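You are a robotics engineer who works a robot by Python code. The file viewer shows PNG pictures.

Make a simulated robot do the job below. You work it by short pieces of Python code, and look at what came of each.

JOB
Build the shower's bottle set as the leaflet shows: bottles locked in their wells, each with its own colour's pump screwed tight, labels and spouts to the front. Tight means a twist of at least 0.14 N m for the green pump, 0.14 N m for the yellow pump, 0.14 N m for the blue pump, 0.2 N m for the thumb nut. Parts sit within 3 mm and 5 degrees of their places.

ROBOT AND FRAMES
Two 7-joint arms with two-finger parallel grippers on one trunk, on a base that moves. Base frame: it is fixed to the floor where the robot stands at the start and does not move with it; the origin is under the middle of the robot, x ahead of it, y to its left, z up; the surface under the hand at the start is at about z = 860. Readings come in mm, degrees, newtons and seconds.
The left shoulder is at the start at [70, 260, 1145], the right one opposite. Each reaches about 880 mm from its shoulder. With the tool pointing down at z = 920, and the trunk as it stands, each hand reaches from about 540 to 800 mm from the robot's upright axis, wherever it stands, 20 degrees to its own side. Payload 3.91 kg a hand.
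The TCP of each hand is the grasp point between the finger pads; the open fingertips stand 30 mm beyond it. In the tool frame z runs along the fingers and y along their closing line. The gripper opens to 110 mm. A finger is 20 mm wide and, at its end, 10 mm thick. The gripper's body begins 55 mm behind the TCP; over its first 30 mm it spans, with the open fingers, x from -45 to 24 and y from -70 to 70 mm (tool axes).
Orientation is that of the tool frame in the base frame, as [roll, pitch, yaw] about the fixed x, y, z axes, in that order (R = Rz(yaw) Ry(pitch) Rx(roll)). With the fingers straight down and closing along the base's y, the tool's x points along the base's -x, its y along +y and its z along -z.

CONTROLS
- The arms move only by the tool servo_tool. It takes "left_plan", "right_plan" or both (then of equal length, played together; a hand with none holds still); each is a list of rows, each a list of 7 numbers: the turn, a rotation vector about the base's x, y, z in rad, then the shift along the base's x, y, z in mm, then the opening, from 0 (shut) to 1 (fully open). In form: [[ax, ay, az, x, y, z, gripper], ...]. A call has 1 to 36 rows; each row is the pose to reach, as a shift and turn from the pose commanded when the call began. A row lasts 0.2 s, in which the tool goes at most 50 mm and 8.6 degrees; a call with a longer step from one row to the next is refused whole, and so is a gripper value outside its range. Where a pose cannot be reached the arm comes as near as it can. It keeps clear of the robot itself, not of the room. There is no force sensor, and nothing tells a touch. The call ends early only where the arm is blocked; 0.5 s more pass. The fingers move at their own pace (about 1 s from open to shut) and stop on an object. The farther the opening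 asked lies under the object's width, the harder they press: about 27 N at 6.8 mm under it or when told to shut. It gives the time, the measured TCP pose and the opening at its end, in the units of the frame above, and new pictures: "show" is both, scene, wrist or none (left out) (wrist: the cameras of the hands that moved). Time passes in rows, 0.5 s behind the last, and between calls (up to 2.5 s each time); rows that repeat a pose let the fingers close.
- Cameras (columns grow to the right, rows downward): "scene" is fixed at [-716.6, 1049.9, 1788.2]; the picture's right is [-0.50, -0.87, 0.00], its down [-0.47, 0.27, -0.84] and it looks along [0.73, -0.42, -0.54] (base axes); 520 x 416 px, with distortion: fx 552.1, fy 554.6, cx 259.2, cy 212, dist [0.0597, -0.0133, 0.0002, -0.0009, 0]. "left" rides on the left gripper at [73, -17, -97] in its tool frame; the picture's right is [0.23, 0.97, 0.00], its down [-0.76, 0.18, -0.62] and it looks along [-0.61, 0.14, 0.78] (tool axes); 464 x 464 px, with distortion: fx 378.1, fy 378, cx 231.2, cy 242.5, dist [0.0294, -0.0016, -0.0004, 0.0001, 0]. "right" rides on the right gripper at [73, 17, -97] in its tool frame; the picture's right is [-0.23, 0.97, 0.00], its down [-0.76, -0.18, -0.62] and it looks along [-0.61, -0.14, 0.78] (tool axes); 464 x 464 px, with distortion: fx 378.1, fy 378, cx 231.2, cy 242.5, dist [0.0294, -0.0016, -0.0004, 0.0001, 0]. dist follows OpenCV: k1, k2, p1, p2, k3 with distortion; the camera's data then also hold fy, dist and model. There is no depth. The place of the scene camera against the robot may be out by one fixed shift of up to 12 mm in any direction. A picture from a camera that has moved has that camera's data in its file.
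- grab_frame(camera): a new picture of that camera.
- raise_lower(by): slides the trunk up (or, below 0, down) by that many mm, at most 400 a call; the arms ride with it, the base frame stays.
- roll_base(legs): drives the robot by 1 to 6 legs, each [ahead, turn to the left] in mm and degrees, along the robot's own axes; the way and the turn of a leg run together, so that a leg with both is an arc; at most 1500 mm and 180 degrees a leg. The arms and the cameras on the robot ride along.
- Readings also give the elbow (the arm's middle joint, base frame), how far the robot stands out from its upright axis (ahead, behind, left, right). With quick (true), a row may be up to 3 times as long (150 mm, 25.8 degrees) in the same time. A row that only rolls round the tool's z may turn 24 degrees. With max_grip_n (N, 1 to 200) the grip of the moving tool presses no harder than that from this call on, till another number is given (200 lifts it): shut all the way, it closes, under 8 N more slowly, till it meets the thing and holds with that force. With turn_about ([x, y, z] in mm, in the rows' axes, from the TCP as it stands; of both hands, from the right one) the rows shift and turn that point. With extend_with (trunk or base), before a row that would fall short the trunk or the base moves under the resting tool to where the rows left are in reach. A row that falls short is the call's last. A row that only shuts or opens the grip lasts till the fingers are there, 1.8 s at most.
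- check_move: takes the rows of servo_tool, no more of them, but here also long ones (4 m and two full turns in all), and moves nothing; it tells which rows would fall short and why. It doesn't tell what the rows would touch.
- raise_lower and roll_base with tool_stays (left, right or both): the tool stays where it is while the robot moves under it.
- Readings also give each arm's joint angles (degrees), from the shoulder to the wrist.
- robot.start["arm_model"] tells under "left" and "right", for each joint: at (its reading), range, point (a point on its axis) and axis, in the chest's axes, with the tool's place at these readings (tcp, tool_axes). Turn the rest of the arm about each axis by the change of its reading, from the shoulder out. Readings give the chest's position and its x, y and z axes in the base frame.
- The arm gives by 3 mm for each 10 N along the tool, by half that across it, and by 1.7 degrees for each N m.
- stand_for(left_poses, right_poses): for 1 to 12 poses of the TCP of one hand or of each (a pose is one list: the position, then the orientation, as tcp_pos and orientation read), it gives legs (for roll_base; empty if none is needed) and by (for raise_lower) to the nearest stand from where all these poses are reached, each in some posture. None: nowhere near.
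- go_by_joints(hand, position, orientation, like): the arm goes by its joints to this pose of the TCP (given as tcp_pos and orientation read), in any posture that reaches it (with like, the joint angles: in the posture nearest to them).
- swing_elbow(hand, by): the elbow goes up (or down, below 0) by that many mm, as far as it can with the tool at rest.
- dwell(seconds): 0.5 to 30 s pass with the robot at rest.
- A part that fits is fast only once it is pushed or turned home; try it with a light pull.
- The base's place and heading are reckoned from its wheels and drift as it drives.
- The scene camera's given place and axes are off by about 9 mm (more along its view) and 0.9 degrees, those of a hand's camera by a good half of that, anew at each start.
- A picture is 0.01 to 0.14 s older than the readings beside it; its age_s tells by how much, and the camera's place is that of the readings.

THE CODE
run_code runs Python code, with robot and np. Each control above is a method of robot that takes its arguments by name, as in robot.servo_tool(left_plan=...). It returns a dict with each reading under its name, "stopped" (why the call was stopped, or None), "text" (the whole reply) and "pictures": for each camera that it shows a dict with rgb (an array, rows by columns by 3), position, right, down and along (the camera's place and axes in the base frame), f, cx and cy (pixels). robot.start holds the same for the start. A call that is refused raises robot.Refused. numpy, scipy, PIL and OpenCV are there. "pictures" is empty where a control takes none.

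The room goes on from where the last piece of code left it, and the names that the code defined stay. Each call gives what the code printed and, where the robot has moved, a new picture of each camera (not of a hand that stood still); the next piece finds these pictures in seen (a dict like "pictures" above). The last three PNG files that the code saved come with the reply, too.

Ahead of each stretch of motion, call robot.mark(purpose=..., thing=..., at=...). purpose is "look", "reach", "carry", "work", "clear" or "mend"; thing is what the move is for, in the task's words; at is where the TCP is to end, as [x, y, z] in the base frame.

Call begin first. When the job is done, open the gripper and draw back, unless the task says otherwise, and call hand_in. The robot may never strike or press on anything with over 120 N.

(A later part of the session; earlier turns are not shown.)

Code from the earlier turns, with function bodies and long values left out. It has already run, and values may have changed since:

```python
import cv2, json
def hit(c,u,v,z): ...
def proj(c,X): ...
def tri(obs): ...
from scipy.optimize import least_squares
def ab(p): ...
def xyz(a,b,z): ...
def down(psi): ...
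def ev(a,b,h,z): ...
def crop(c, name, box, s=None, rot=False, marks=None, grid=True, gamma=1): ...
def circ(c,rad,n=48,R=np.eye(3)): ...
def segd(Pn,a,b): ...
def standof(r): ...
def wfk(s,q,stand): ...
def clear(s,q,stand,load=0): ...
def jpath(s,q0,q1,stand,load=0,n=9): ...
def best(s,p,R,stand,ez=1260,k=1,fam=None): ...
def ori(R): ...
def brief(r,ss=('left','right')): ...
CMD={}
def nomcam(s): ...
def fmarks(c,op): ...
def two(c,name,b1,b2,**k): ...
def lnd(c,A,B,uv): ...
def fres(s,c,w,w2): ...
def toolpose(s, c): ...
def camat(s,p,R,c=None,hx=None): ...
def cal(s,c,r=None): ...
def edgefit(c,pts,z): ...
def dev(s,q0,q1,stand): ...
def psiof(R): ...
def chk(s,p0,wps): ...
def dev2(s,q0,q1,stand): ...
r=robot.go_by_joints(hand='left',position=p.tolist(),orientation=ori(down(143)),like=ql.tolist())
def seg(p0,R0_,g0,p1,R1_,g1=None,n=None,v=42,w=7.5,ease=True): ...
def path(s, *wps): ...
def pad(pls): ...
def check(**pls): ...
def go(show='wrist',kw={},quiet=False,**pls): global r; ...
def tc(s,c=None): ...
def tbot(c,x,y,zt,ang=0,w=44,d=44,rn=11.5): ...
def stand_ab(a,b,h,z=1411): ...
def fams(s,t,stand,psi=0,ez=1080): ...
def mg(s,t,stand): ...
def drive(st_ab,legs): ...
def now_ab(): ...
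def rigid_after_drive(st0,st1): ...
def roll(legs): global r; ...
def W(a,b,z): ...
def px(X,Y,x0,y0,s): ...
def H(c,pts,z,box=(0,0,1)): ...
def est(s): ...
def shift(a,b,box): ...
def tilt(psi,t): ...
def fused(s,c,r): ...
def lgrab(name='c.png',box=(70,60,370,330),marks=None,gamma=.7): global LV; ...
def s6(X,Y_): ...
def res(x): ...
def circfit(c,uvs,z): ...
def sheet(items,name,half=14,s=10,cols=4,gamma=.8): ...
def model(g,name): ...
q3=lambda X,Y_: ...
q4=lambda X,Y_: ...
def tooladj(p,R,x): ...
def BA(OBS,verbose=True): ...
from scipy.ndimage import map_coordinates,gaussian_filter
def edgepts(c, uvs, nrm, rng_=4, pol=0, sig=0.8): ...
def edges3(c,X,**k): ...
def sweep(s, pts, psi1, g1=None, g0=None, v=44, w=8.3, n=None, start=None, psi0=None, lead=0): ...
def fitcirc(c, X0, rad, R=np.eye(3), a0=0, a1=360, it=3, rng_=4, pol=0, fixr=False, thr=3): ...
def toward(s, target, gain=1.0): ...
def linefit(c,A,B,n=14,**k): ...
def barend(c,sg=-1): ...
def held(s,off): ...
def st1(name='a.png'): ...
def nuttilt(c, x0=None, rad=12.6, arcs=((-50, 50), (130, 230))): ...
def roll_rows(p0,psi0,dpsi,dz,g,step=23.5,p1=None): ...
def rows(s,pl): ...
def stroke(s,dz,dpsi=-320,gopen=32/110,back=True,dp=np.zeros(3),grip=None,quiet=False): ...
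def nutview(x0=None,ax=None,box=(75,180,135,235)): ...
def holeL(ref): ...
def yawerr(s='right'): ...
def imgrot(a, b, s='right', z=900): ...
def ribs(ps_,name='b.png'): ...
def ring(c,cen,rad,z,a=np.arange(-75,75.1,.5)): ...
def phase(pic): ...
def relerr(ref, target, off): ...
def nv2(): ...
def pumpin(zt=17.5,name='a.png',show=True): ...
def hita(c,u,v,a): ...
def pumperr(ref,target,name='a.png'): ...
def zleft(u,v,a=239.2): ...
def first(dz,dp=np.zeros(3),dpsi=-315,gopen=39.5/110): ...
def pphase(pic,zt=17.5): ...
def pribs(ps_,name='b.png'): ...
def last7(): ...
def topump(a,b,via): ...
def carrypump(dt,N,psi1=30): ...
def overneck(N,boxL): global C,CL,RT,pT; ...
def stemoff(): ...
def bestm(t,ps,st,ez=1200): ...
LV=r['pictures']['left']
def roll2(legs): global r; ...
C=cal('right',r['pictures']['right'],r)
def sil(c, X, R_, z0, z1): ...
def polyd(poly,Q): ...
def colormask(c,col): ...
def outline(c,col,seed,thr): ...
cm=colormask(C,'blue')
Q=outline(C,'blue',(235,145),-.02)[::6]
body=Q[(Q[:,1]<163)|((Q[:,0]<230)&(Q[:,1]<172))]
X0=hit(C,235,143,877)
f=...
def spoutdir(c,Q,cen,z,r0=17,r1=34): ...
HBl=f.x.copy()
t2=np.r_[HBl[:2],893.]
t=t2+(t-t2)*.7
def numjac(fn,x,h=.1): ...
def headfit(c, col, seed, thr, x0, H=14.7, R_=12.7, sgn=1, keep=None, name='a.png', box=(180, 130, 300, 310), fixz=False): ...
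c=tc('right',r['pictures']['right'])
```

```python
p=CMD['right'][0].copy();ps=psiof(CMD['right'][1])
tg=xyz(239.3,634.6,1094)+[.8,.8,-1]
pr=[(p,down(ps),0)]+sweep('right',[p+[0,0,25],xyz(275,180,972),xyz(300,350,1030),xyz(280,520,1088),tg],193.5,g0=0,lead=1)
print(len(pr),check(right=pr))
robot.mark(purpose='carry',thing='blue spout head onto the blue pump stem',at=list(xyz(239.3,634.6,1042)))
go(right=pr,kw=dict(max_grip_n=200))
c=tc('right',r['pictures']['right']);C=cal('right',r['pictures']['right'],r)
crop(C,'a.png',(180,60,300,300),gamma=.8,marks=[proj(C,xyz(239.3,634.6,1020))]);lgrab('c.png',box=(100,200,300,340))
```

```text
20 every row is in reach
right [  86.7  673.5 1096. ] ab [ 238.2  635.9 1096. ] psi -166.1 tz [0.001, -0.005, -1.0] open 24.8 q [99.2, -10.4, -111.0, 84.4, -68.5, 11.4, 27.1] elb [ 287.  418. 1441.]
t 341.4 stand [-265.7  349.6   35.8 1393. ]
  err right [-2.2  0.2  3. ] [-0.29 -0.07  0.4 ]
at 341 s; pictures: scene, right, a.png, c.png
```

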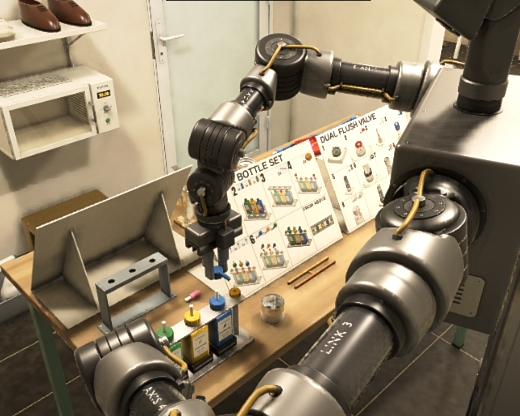

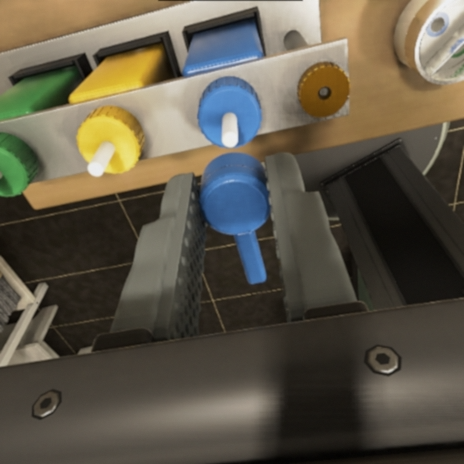

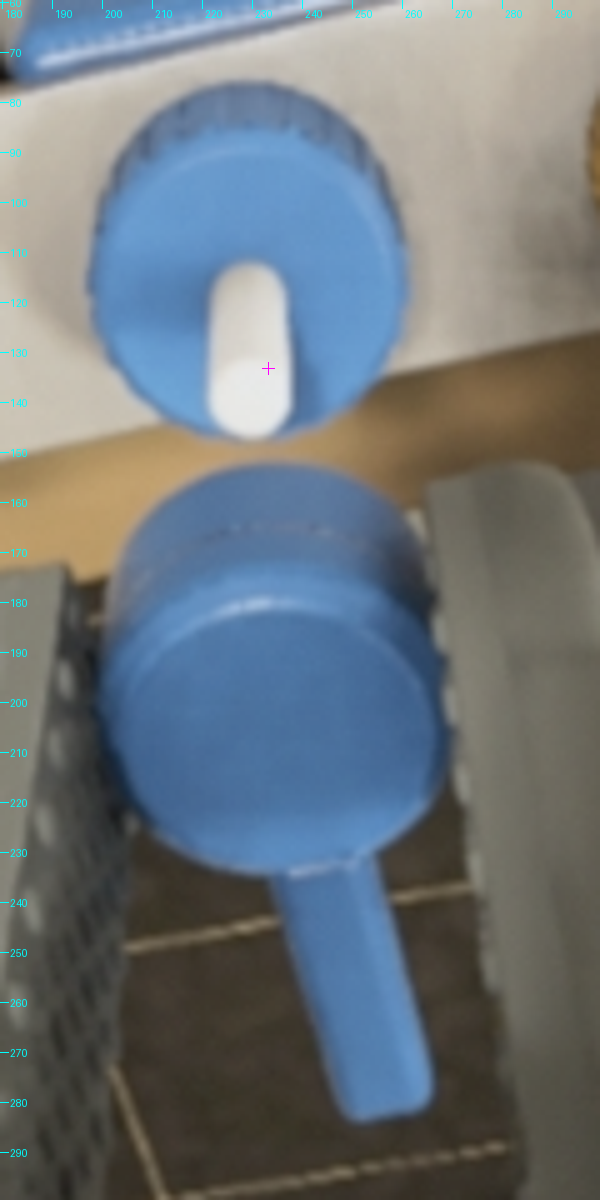

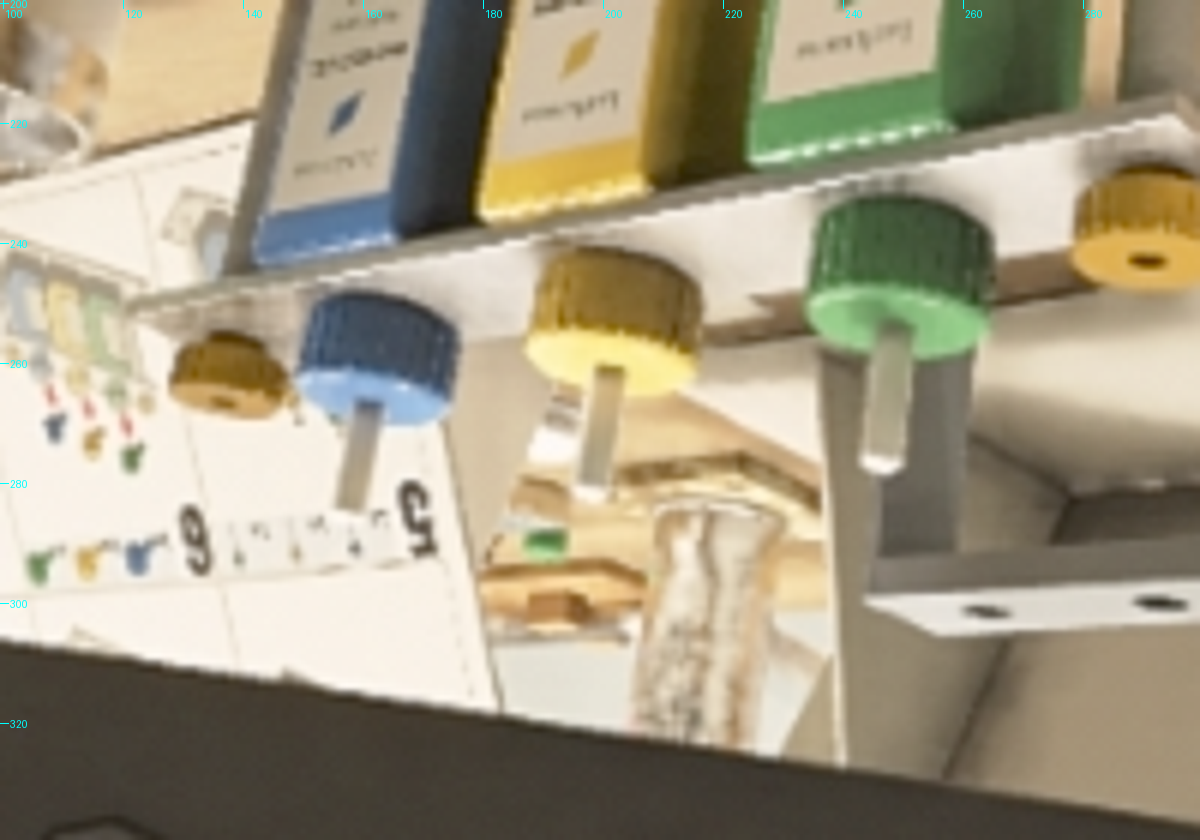

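```python
hf=headfit(c,'blue',(235,200),.03,[0,0,32.9],sgn=-1,fixz=True,name='b.png');print(hf)
CL=cal('left',LV,r)
def stemfit(C,u,ub=None,zt=1020.5):
    o=fitcirc(C,hit(C,*u,zt),3.6,rng_=3,a0=-180+psiof(CMD['right'][1])+90,a1=-180+psiof(CMD['right'][1])+270);return o
ps=psiof(CMD['right'][1])
for zt in(1019.5,1021):
    ot=fitcirc(C,hit(C,229.5,139.3,zt),3.6,rng_=3,a0=ps-85,a1=ps+85);ob=fitcirc(C,hit(C,229.3,118.5,zt-26),3.6,rng_=3,a0=ps+95,a1=ps+265)
    oc=fitcirc(C,np.r_[ob[0][:2],zt-27.3],16.2,rng_=3,a0=ps-110,a1=ps+110)
    print(zt,[(ab(o[0]).round(2),o[1:]) for o in(ot,ob,oc)])
print('left',hita(CL,157.3,285.3,237),hita(CL,198.3,281.5,237),hita(CL,246.4,276.6,237))
print(ab(tri([(C,229.5,139.3),(CL,157.3,285.3)])[0]),ab(tri([(C,96,169.5),(CL,198.3,281.5)])[0]))
def bardir(C,z=974.7):
    out=[]
    for a in(237-19.5,237+19.5):
        Pn=np.array([xyz(a,b,z) for b in np.linspace(575,760,80)]);uv=proj(C,Pn);k=(uv[:,0]>5)&(uv[:,0]<458)&(uv[:,1]>5)
        e,s_=edges3(C,Pn[k],rng_=8);W=np.array([ab(hit(C,*q,z)) for q in e[s_>3]])
        f=least_squares(lambda x:W[:,0]-x[0]-x[1]*(W[:,1]-650),[np.median(W[:,0]),0],loss='cauchy',f_scale=.2);out.append((f.x[0].round(1),round(-np.degrees(f.x[1]),2),round(float(np.median(abs(f.fun))),2)))
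    return out
print(bardir(C))
```

```text
(array([-0.3 , -0.35, 32.9 ]), 127, 0.7, (np.float64(177.6), [[179.5, 4.1], [178.5, -4.7]], np.float64(41.5)))
1019.5 [(array([ 236.63,  636.94, 1019.5 ]), (np.float64(3.84), 0.04, 60)), (array([236.03, 637.04, 993.5 ]), (np.float64(3.82), 0.05, 60)), (array([236.76, 636.95, 992.2 ]), (np.float64(16.89), 0.11, 57))]
1021 [(array([ 237.27,  636.8 , 1021.  ]), (np.float64(3.81), 0.04, 60)), (array([236.58, 636.92, 995.  ]), (np.float64(3.79), 0.04, 60)), (array([237.3 , 636.84, 993.7 ]), (np.float64(16.76), 0.1, 57))]
left [ 237.    637.58 1021.23] [ 237.    705.39 1021.52] [ 237.    771.75 1021.3 ]
[ 237.36  636.92 1021.09] [ 236.84  704.31 1021.3 ]
[(np.float64(216.8), np.float64(0.21), 0.1), (np.float64(256.3), np.float64(0.24), 0.08)]
at 341 s; pictures: b.png
```

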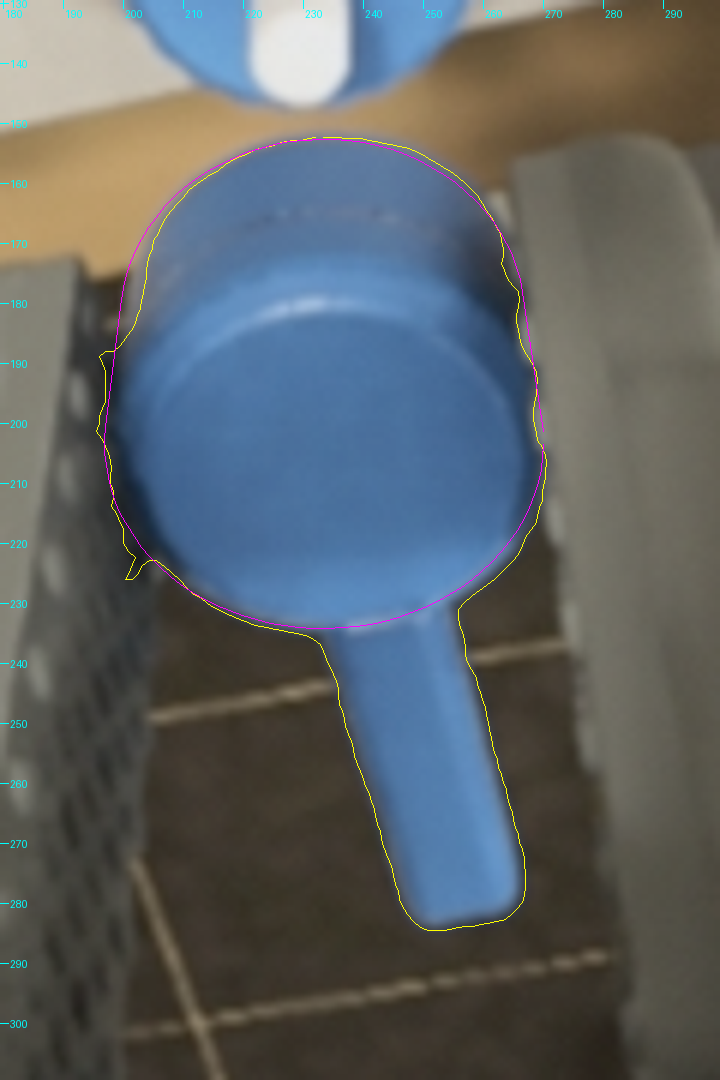

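```python
def bottleyaw(C,b0,z=966,a0=237+22.5):
    Pn=np.array([xyz(a0,b,z) for b in np.linspace(b0-15,b0+15,40)]);e,s_=edges3(C,Pn,rng_=8);W=np.array([ab(hit(C,*q,z)) for q in e[s_>3]])
    f=least_squares(lambda x:W[:,0]-x[0]-x[1]*(W[:,1]-b0),[np.median(W[:,0]),0],loss='cauchy',f_scale=.2);return f.x[0].round(1),round(-np.degrees(f.x[1]),2),round(float(np.median(abs(f.fun))),2)
crop(C,'b.png',(0,0,300,130),gamma=.7);Chov=C
STEM=xyz(237.3,636.85,1021.1);COL=oc[0].copy();BASE=ob[0].copy();HB=np.array([-.2,0,32.9])
h=held('right',HB);t=CMD['right'][0]+(STEM-h)*[.8,.8,0];t[2]=1056.5;print(t-CMD['right'][0])
go(right=path('right',dict(p=t,R=down(192.2),n=4)))
def headerr(name='a.png',boxL=(130,250,190,310)):
    global C,CL
    C=cal('right',r['pictures']['right'],r);ps=psiof(CMD['right'][1])
    o=fitcirc(C,BASE,3.8,rng_=5,a0=ps+100,a1=ps+260,fixr=True);e=o[0]-BASE;h=held('right',HB)
    print('base shift',ab(e),o[1:],'held-stem raw',ab(h-STEM),'tied',ab(h-e-STEM))
    crop(C,name,(180,90,300,300),gamma=.8,marks=[proj(C,circ(o[0],3.8)),proj(C,circ(COL+e,16.5)),proj(C,circ(h,12.6))])
    lgrab(None);CL=cal('left',LV,r);crop(CL,'c.png',boxL,gamma=.9);return h-e-STEM
eH=headerr()
```

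```text
[ -0.41   1.28 -36.5 ]
right [  87.5  674.3 1060.1] ab [ 239.2  636.5 1060.1] psi -167.1 tz [-0.004, -0.006, -1.0] open 24.8 q [95.1, -11.3, -113.3, 81.5, -66.9, 8.7, 26.5] elb [ 282.  422. 1412.]
t 342.6 stand [-265.6  349.9   35.8 1393. ]
  err right [-1.  -0.3  3.6] [-0.36  0.23  0.7 ]
base shift [-0.2   0.12  0.  ] (3.8, 0.0, 60) held-stem raw [ 0.9  -0.5   5.04] tied [ 1.1  -0.62  5.04]
at 343 s; pictures: scene, right, b.png, a.png, c.png
```

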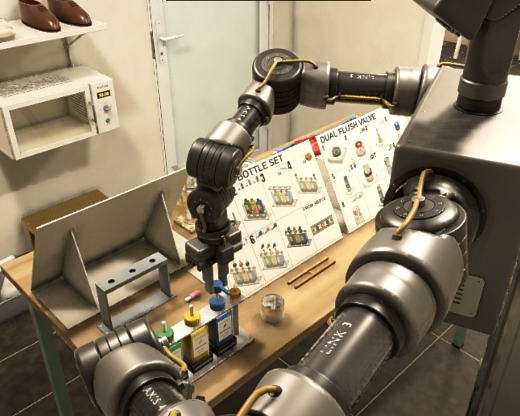

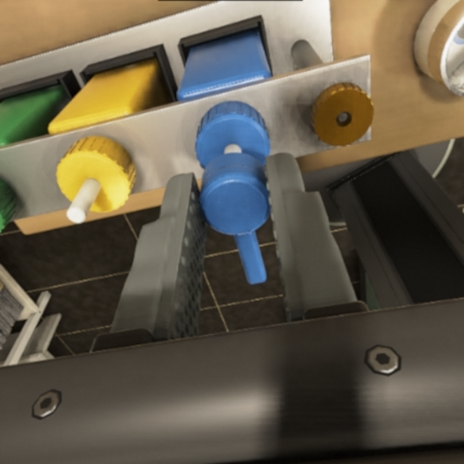

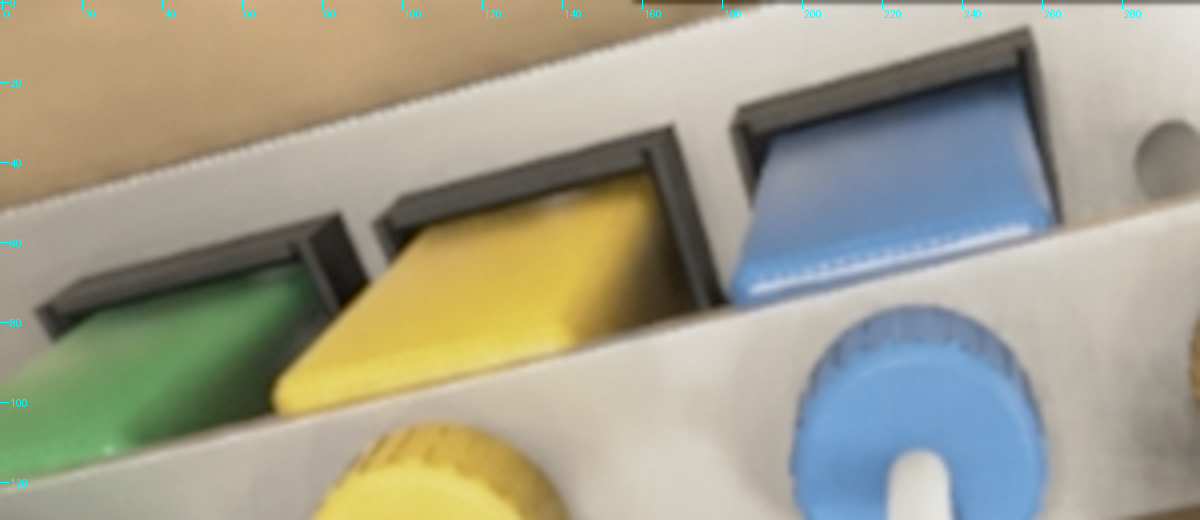

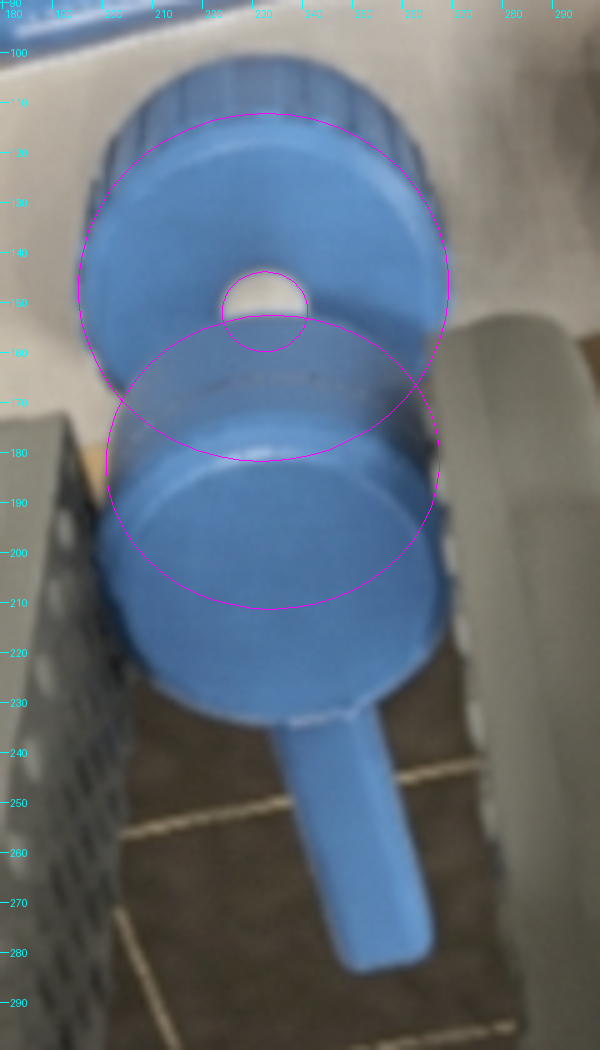

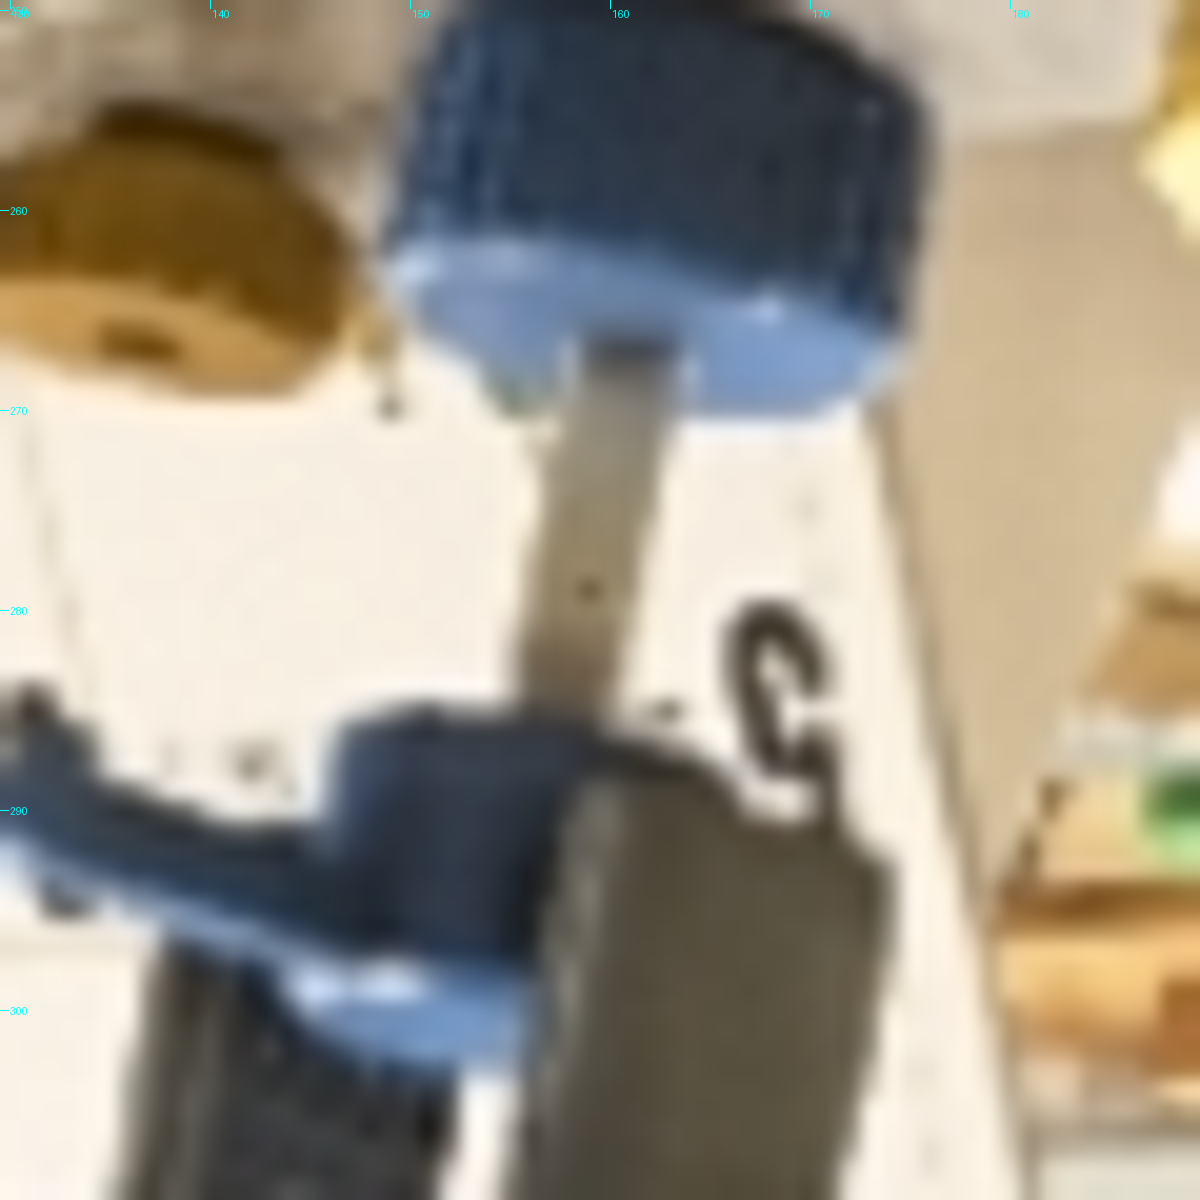

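```python
def rowedge(c,v,u0,u1):
    g=np.asarray(c['rgb']).astype(float).mean(2);us=np.arange(u0,u1,.1);p=map_coordinates(g,[us*0+v,us],order=3);d=np.abs(np.gradient(gaussian_filter(p,3)));return us[np.argmax(d)].round(2)
def rowx(poly,v):
    A=poly;B=np.roll(poly,-1,0);k=(A[:,1]-v)*(B[:,1]-v)<0;return np.sort(A[k,0]+(v-A[k,1])/(B[k,1]-A[k,1])*(B[k,0]-A[k,0])).round(2)
h=held('right',HB);Ss=sil(CL,STEM,3.7,995,1021);Sh=sil(CL,h,12.5,h[2],h[2]+15);Sc=sil(CL,STEM,16.2,977,994)
for v in(274,277,280,282): print('stem',v,rowedge(LV,v,153,158.5),rowedge(LV,v,158.8,164),rowx(Ss,v))
for v in(256,258,260): print('collar',v,rowedge(LV,v,147.5,153),rowedge(LV,v,172,178.5),rowx(Sc,v))
for v in(287,288,289,290): print('head',v,rowedge(LV,v,143,149),rowx(Sh,v))
pT,RT=fused('right',r['pictures']['right'],r)
fing=[proj(CL,[pT+RT@np.array(x) for x in([10,y,30],[10,y,0],[-10,y,0],[-10,y,30],[10,y,30])]) for y in(12.4,22.4,-12.4,-22.4)]
crop(CL,'c.png',(125,250,190,315),gamma=.9,marks=[Ss,Sh,Sc]+[(f,'yellow') for f in fing])
print(ab(np.array(CL['position'])),ab(np.array(CL['right'])))
```

```text
stem 274 156.6 162.5 [156.14 162.22]
stem 277 156.1 161.7 [155.52 161.63]
stem 280 155.6 161.4 [154.91 161.03]
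stem 282 155.3 160.7 [154.5  160.64]
collar 256 150.4 176.1 [149.61 175.76]
collar 258 149.3 176.1 [149.18 175.38]
collar 260 149.1 175.6 [148.75 175.01]
head 287 146.2 [147.21 155.68]
head 288 145.9 [146.19 160.58]
head 289 145.8 [145.98 163.62]
head 290 145.7 [145.76 165.56]
[ -68.9   992.59 1137.44] [ 0.58  0.8  -0.12]
at 343 s; pictures: c.png
```

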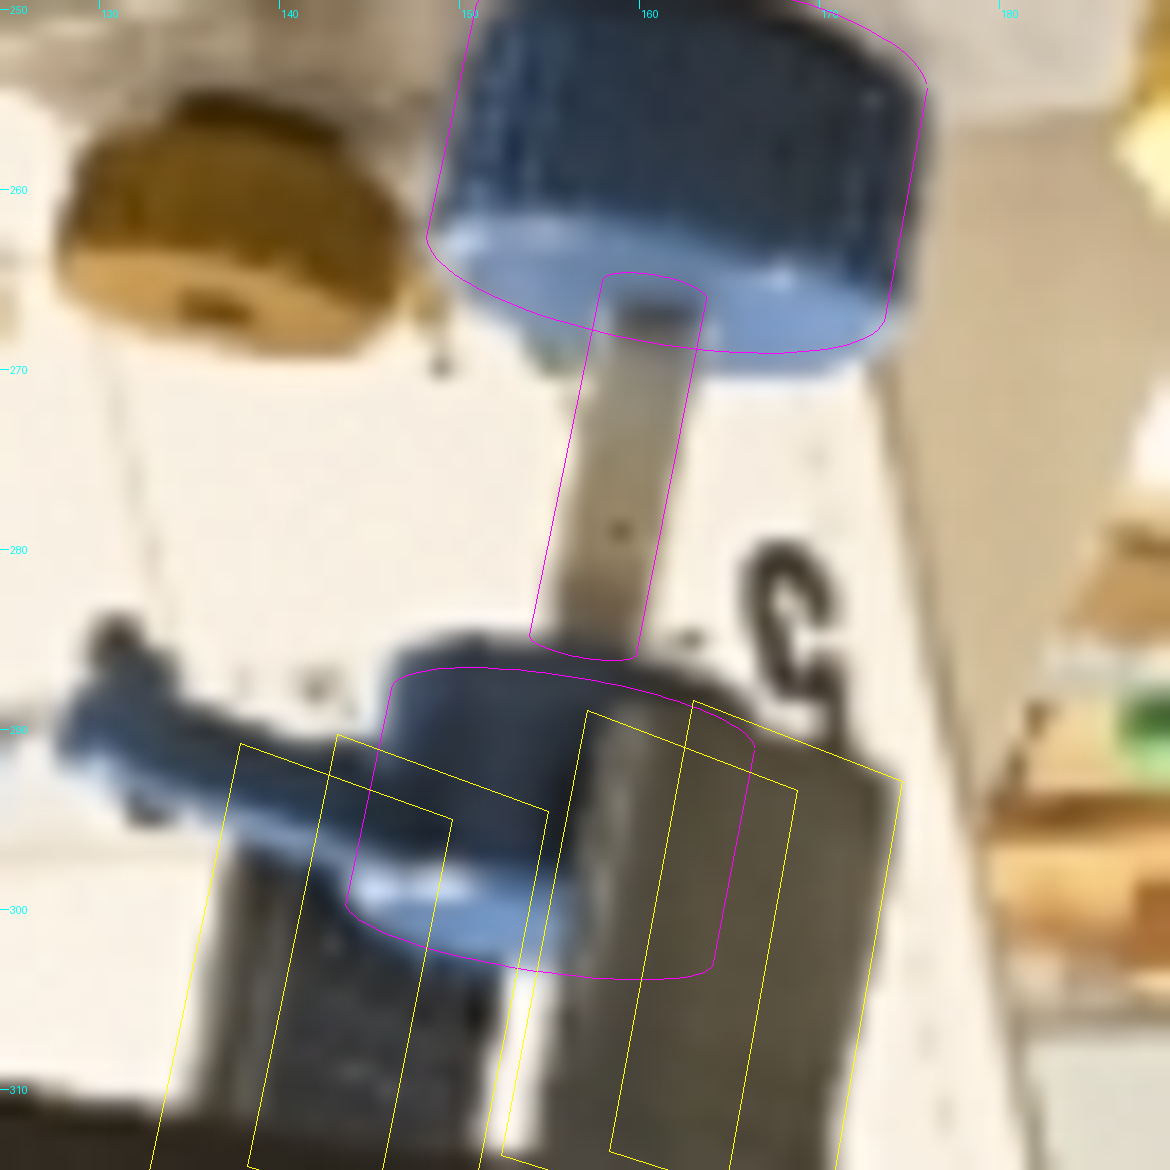

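```python
p=CMD['right'][0].copy();d_=xyz(-.3,.5,0);Lh=LV;Ph=r['pictures']['right']
go(right=path('right',dict(p=p+d_+[0,0,-1.5],n=1),dict(p=p+d_+[0,0,-8],n=3)))
eH=headerr(boxL=(125,250,190,315));print(shift(Lh,LV,(140,288,172,304)),shift(Ph,r['pictures']['right'],(215,165,255,240)),shift(Ph,r['pictures']['right'],(238,250,272,290)))
```

```text
right [  85.9  675.1 1054.1] ab [ 237.8  637.6 1054.1] psi -167.1 tz [-0.002, -0.006, -1.0] open 24.8 q [94.4, -11.7, -113.8, 80.7, -66.6, 8.4, 26.2] elb [ 285.  425. 1408.]
t 343.6 stand [-266.2  349.5   35.8 1393. ]
  err right [-2.1  0.1  5.6] [-0.34  0.13  0.7 ]
base shift [-0.63  0.81  0.  ] (3.8, 0.09, 51) held-stem raw [ 0.24  0.68 -0.55] tied [ 0.87 -0.12 -0.55]
(1.25, -4.75, 0.91) (0.0, 0.0, 1.0) (0.0, 0.0, 1.0)
at 344 s; pictures: scene, right, a.png, c.png
```

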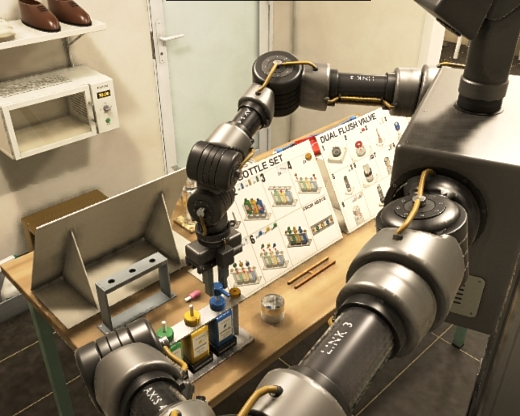

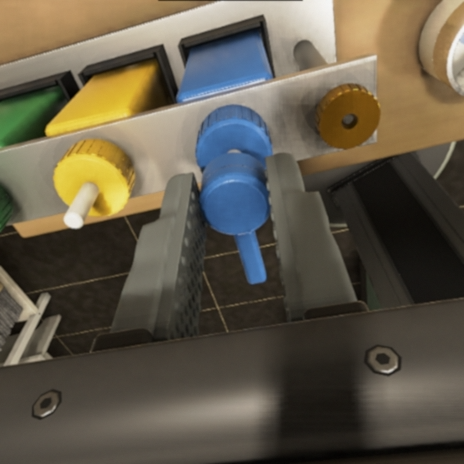

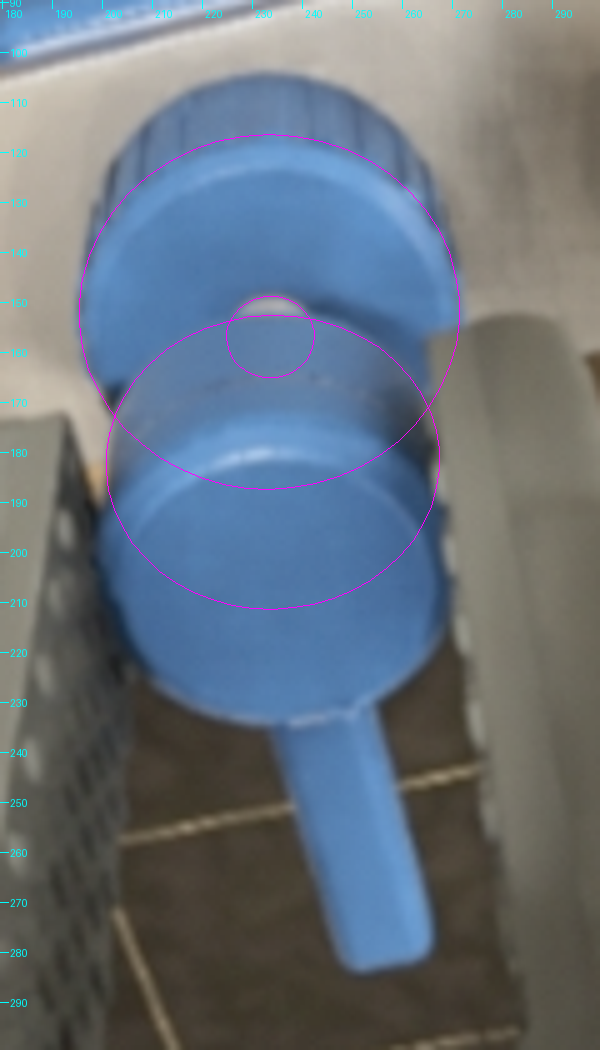

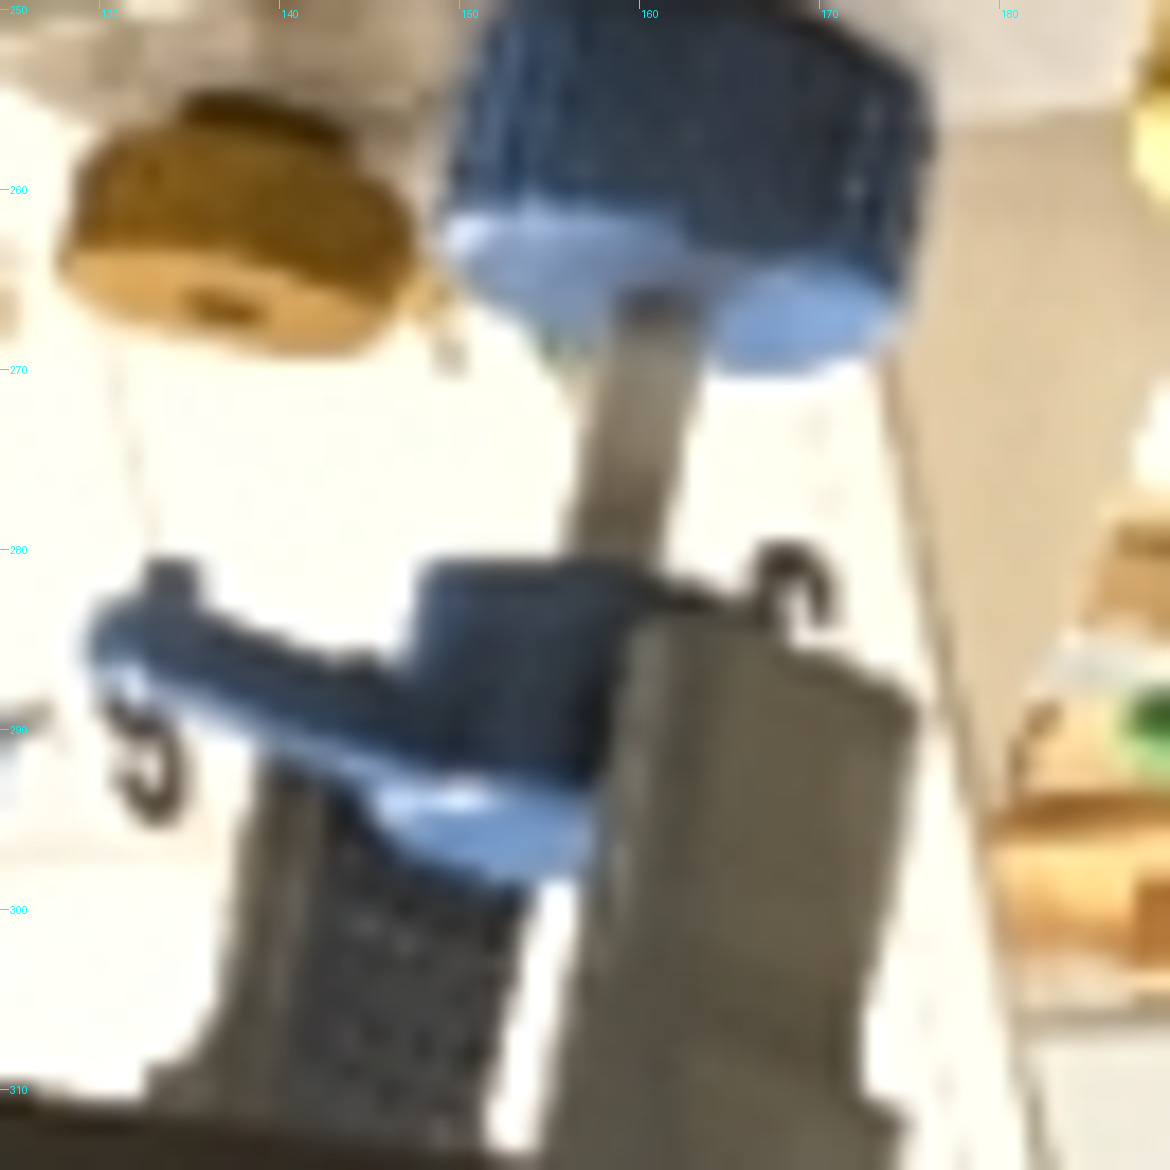

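```python
robot.mark(purpose='work',thing='press the blue spout head home',at=list(xyz(237.3,636.8,1043)))
p=CMD['right'][0].copy();Lh=LV
go(right=path('right',dict(p=p+[0,0,-6],n=3)))
eH=headerr(boxL=(125,250,190,315));print(shift(Lh,LV,(140,283,172,299)),shift(Ph,r['pictures']['right'],(215,165,255,240)),shift(Ph,r['pictures']['right'],(238,250,272,290)))
```

```text
right [  86.8  675.7 1049. ] ab [ 238.8  638.  1049. ] psi -167.3 tz [-0.0, -0.007, -1.0] open 24.8 q [93.9, -11.8, -114.1, 80.3, -66.3, 8.0, 26.0] elb [ 280.  423. 1406.]
t 344.5 stand [-266.1  349.3   35.8 1393. ]
  err right [-1.2  0.7  6.5] [-0.41  0.01  0.5 ]
base shift [ 1.1  -0.29  0.  ] (3.8, 0.18, 33) held-stem raw [ 0.91  0.14 -5.68] tied [-0.19  0.43 -5.68]
(1.0, -3.75, 0.95) (0.0, 0.0, 1.0) (0.0, 0.0, 1.0)
at 345 s; pictures: scene, right, a.png, c.png
```

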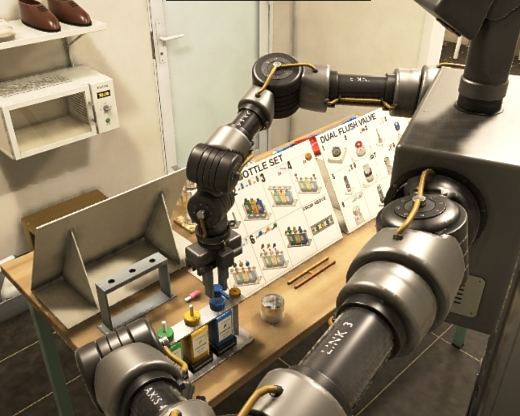

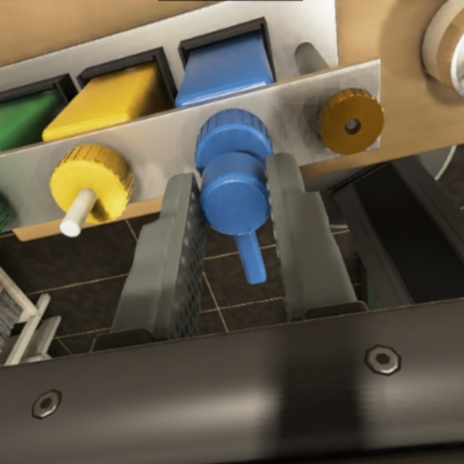

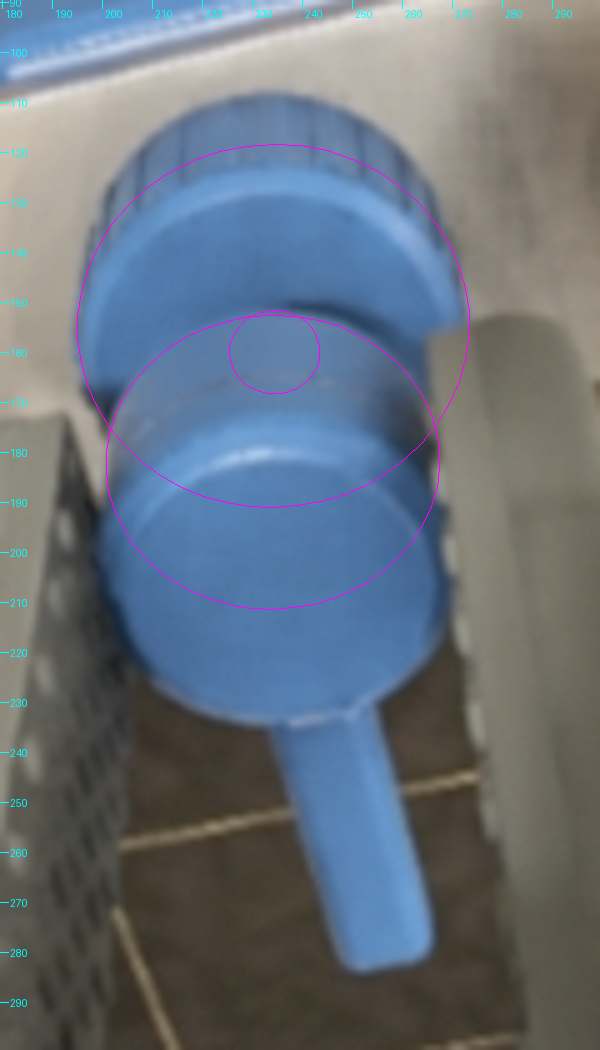

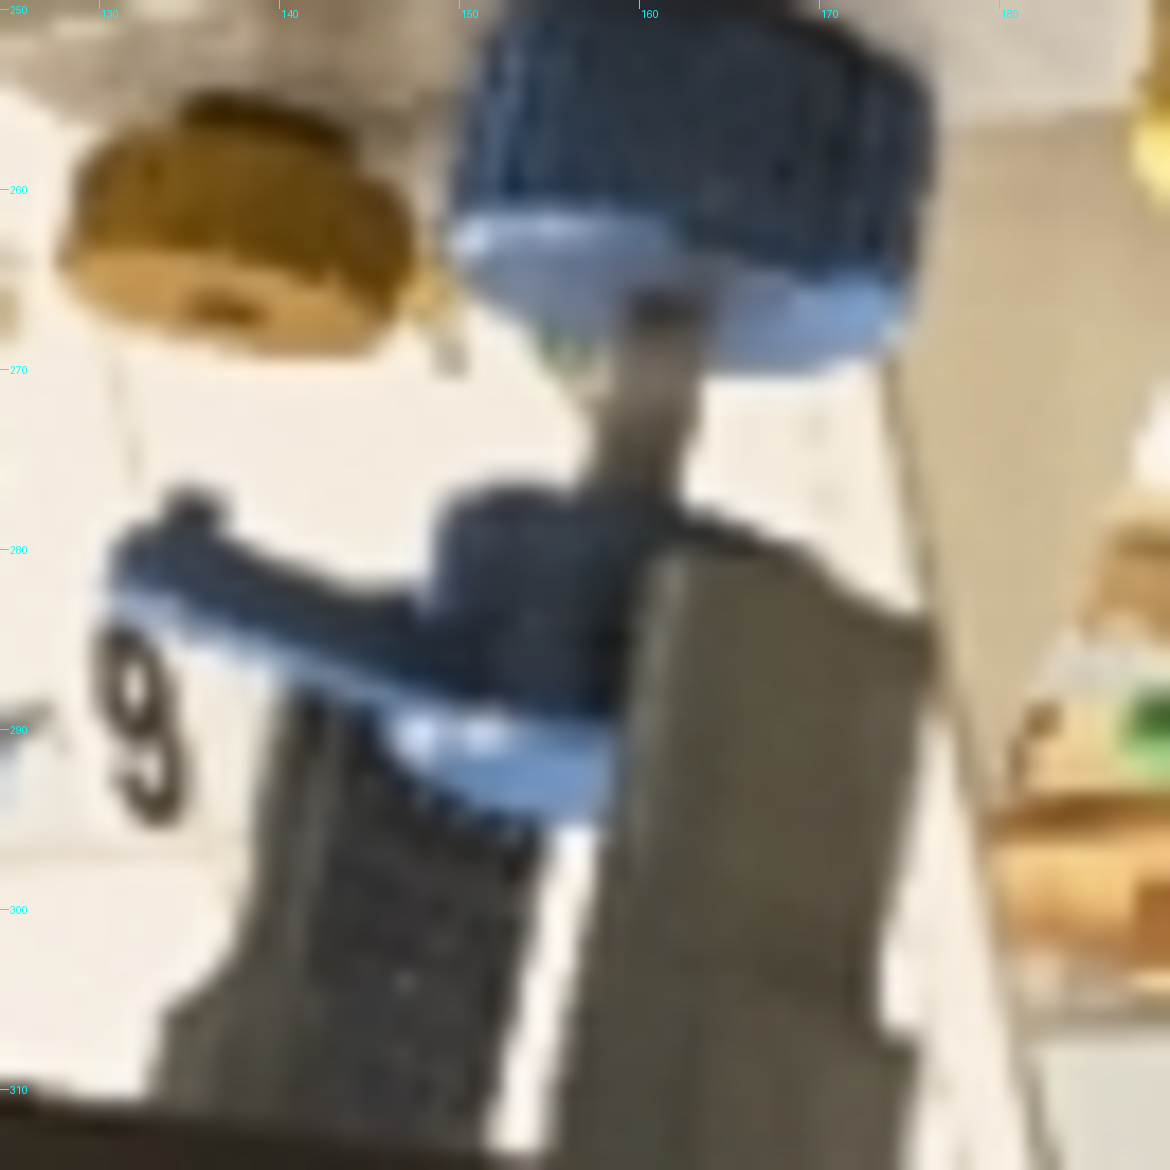

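```python
p=CMD['right'][0].copy();Lh=LV
go(right=path('right',dict(p=p+[0,0,-5],n=3)))
def pressview(boxL,tb):
    global C,CL,Lh
    lgrab(None);CL=cal('left',LV,r);crop(CL,'c.png',boxL,gamma=.9);P_=r['pictures']['right'];crop(P_,'a.png',(180,90,300,300),gamma=.8)
    print('side',shift(Lh,LV,tb),'in hand',shift(Ph,P_,(215,165,255,240)),shift(Ph,P_,(238,250,272,290)),'held z',held('right',HB)[2].round(1));Lh=LV
pressview((125,250,190,315),(140,280,172,296))
```

```text
right [  87.1  674.8 1047.2] ab [ 238.9  637.1 1047.2] psi -167.4 tz [0.003, -0.005, -1.0] open 24.8 q [93.6, -11.8, -114.3, 80.1, -66.2, 7.7, 25.9] elb [ 282.  424. 1404.]
t 345.4 stand [-266.4  349.2   35.8 1393.4]
  err right [-0.9 -0.2  9.7] [-0.27 -0.16  0.4 ]
side (0.5, -1.75, 0.97) in hand (0.0, 0.0, 0.99) (0.0, 0.25, 1.0) held z 1014.0
at 345 s; pictures: scene, c.png, a.png
```

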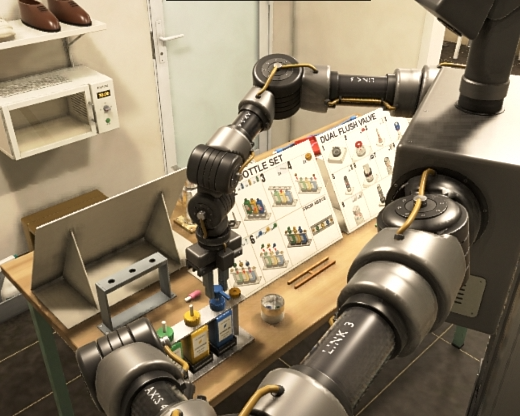

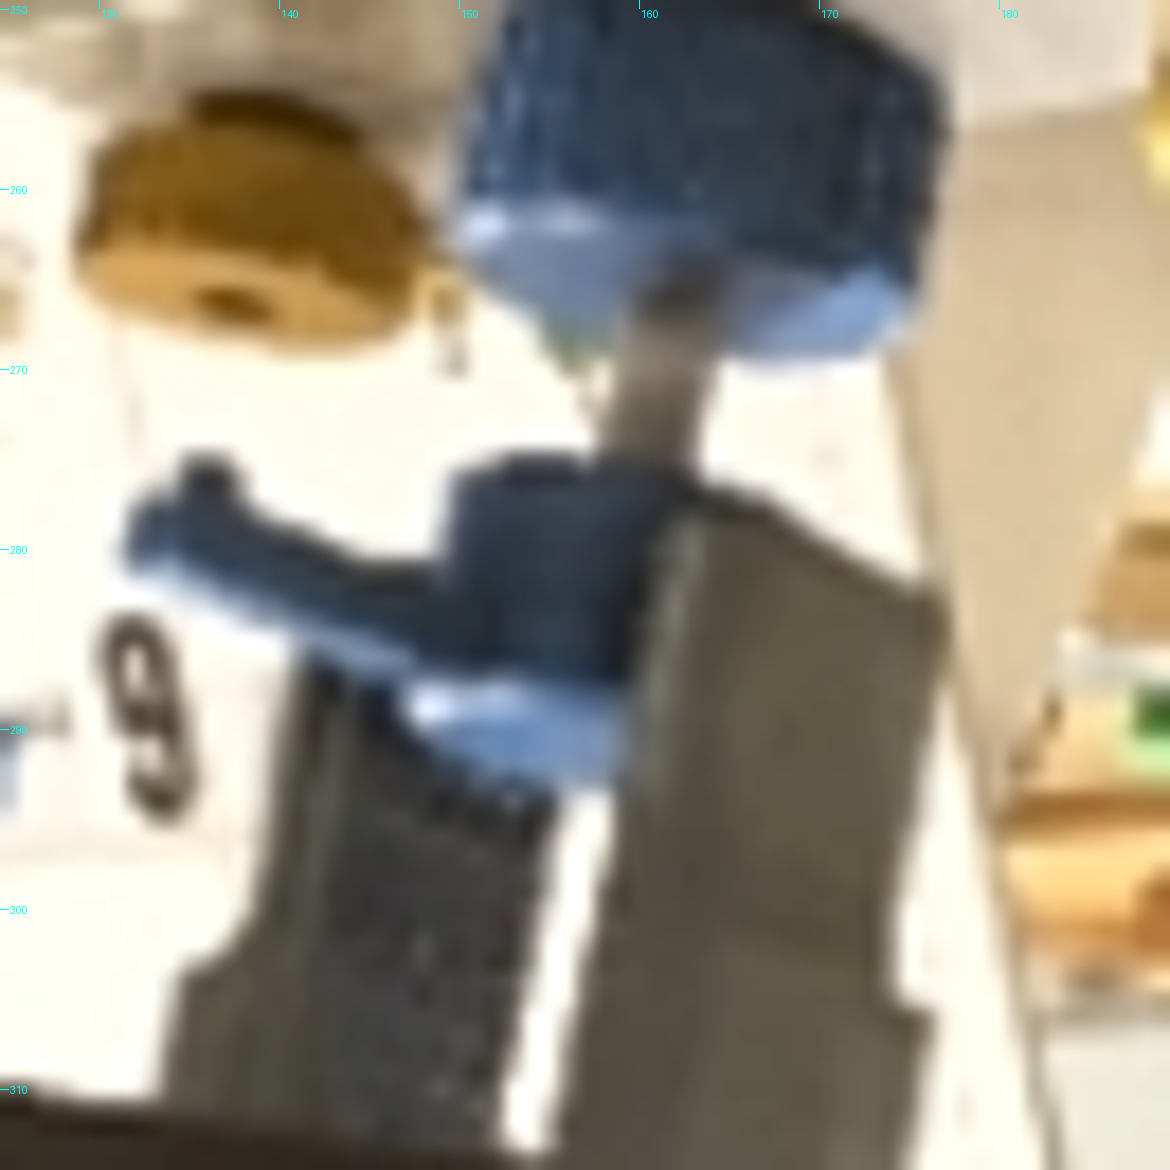

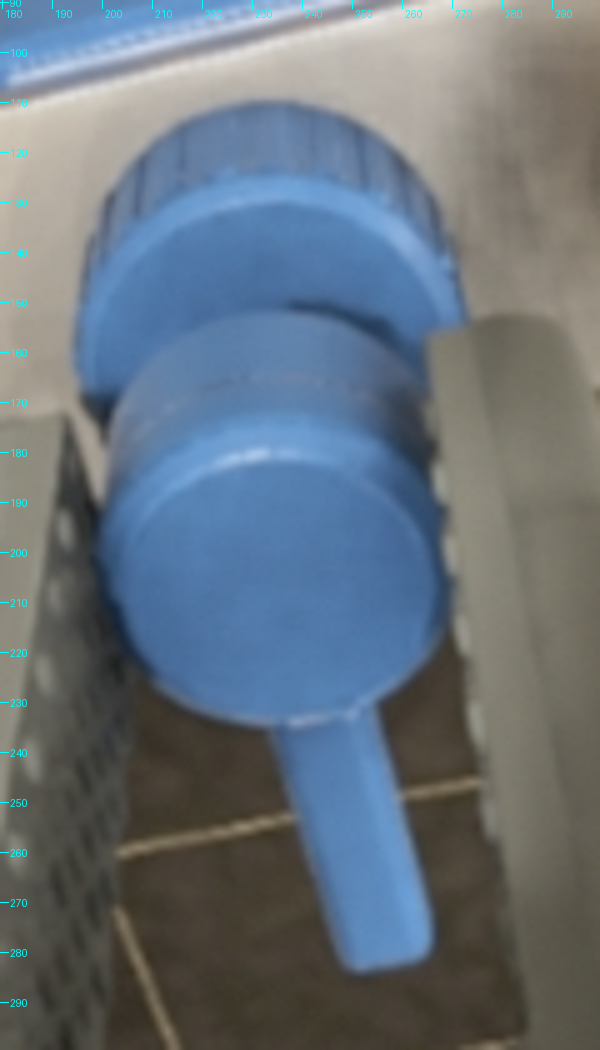

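```python
p=CMD['right'][0].copy();Lq=LV;Pq=r['pictures']['right']
go(right=path('right',dict(p=p+[0,0,-4],n=2)))
pressview((125,250,190,315),(140,278,172,294));print('collar side',shift(Lq,LV,(148,248,178,268)),'collar top view',shift(Pq,r['pictures']['right'],(200,105,268,145)))
```

```text
right [  87.3  674.8 1043.8] ab [ 239.1  637.  1043.8] psi -167.4 tz [0.001, -0.005, -1.0] open 24.7 q [93.3, -11.9, -114.5, 79.7, -66.0, 7.7, 25.7] elb [ 282.  423. 1400.]
t 346.3 stand [-266.4  349.1   35.8 1393.2]
  err right [-0.7 -0.2 10.3] [-0.29 -0.06  0.4 ]
side (0.25, -0.5, 0.86) in hand (-0.25, 3.75, 0.95) (0.5, 3.75, 1.0) held z 1010.6
collar side (0.0, 0.0, 0.98) collar top view (0.25, 1.5, 0.99)
at 346 s; pictures: scene, c.png, a.png
```

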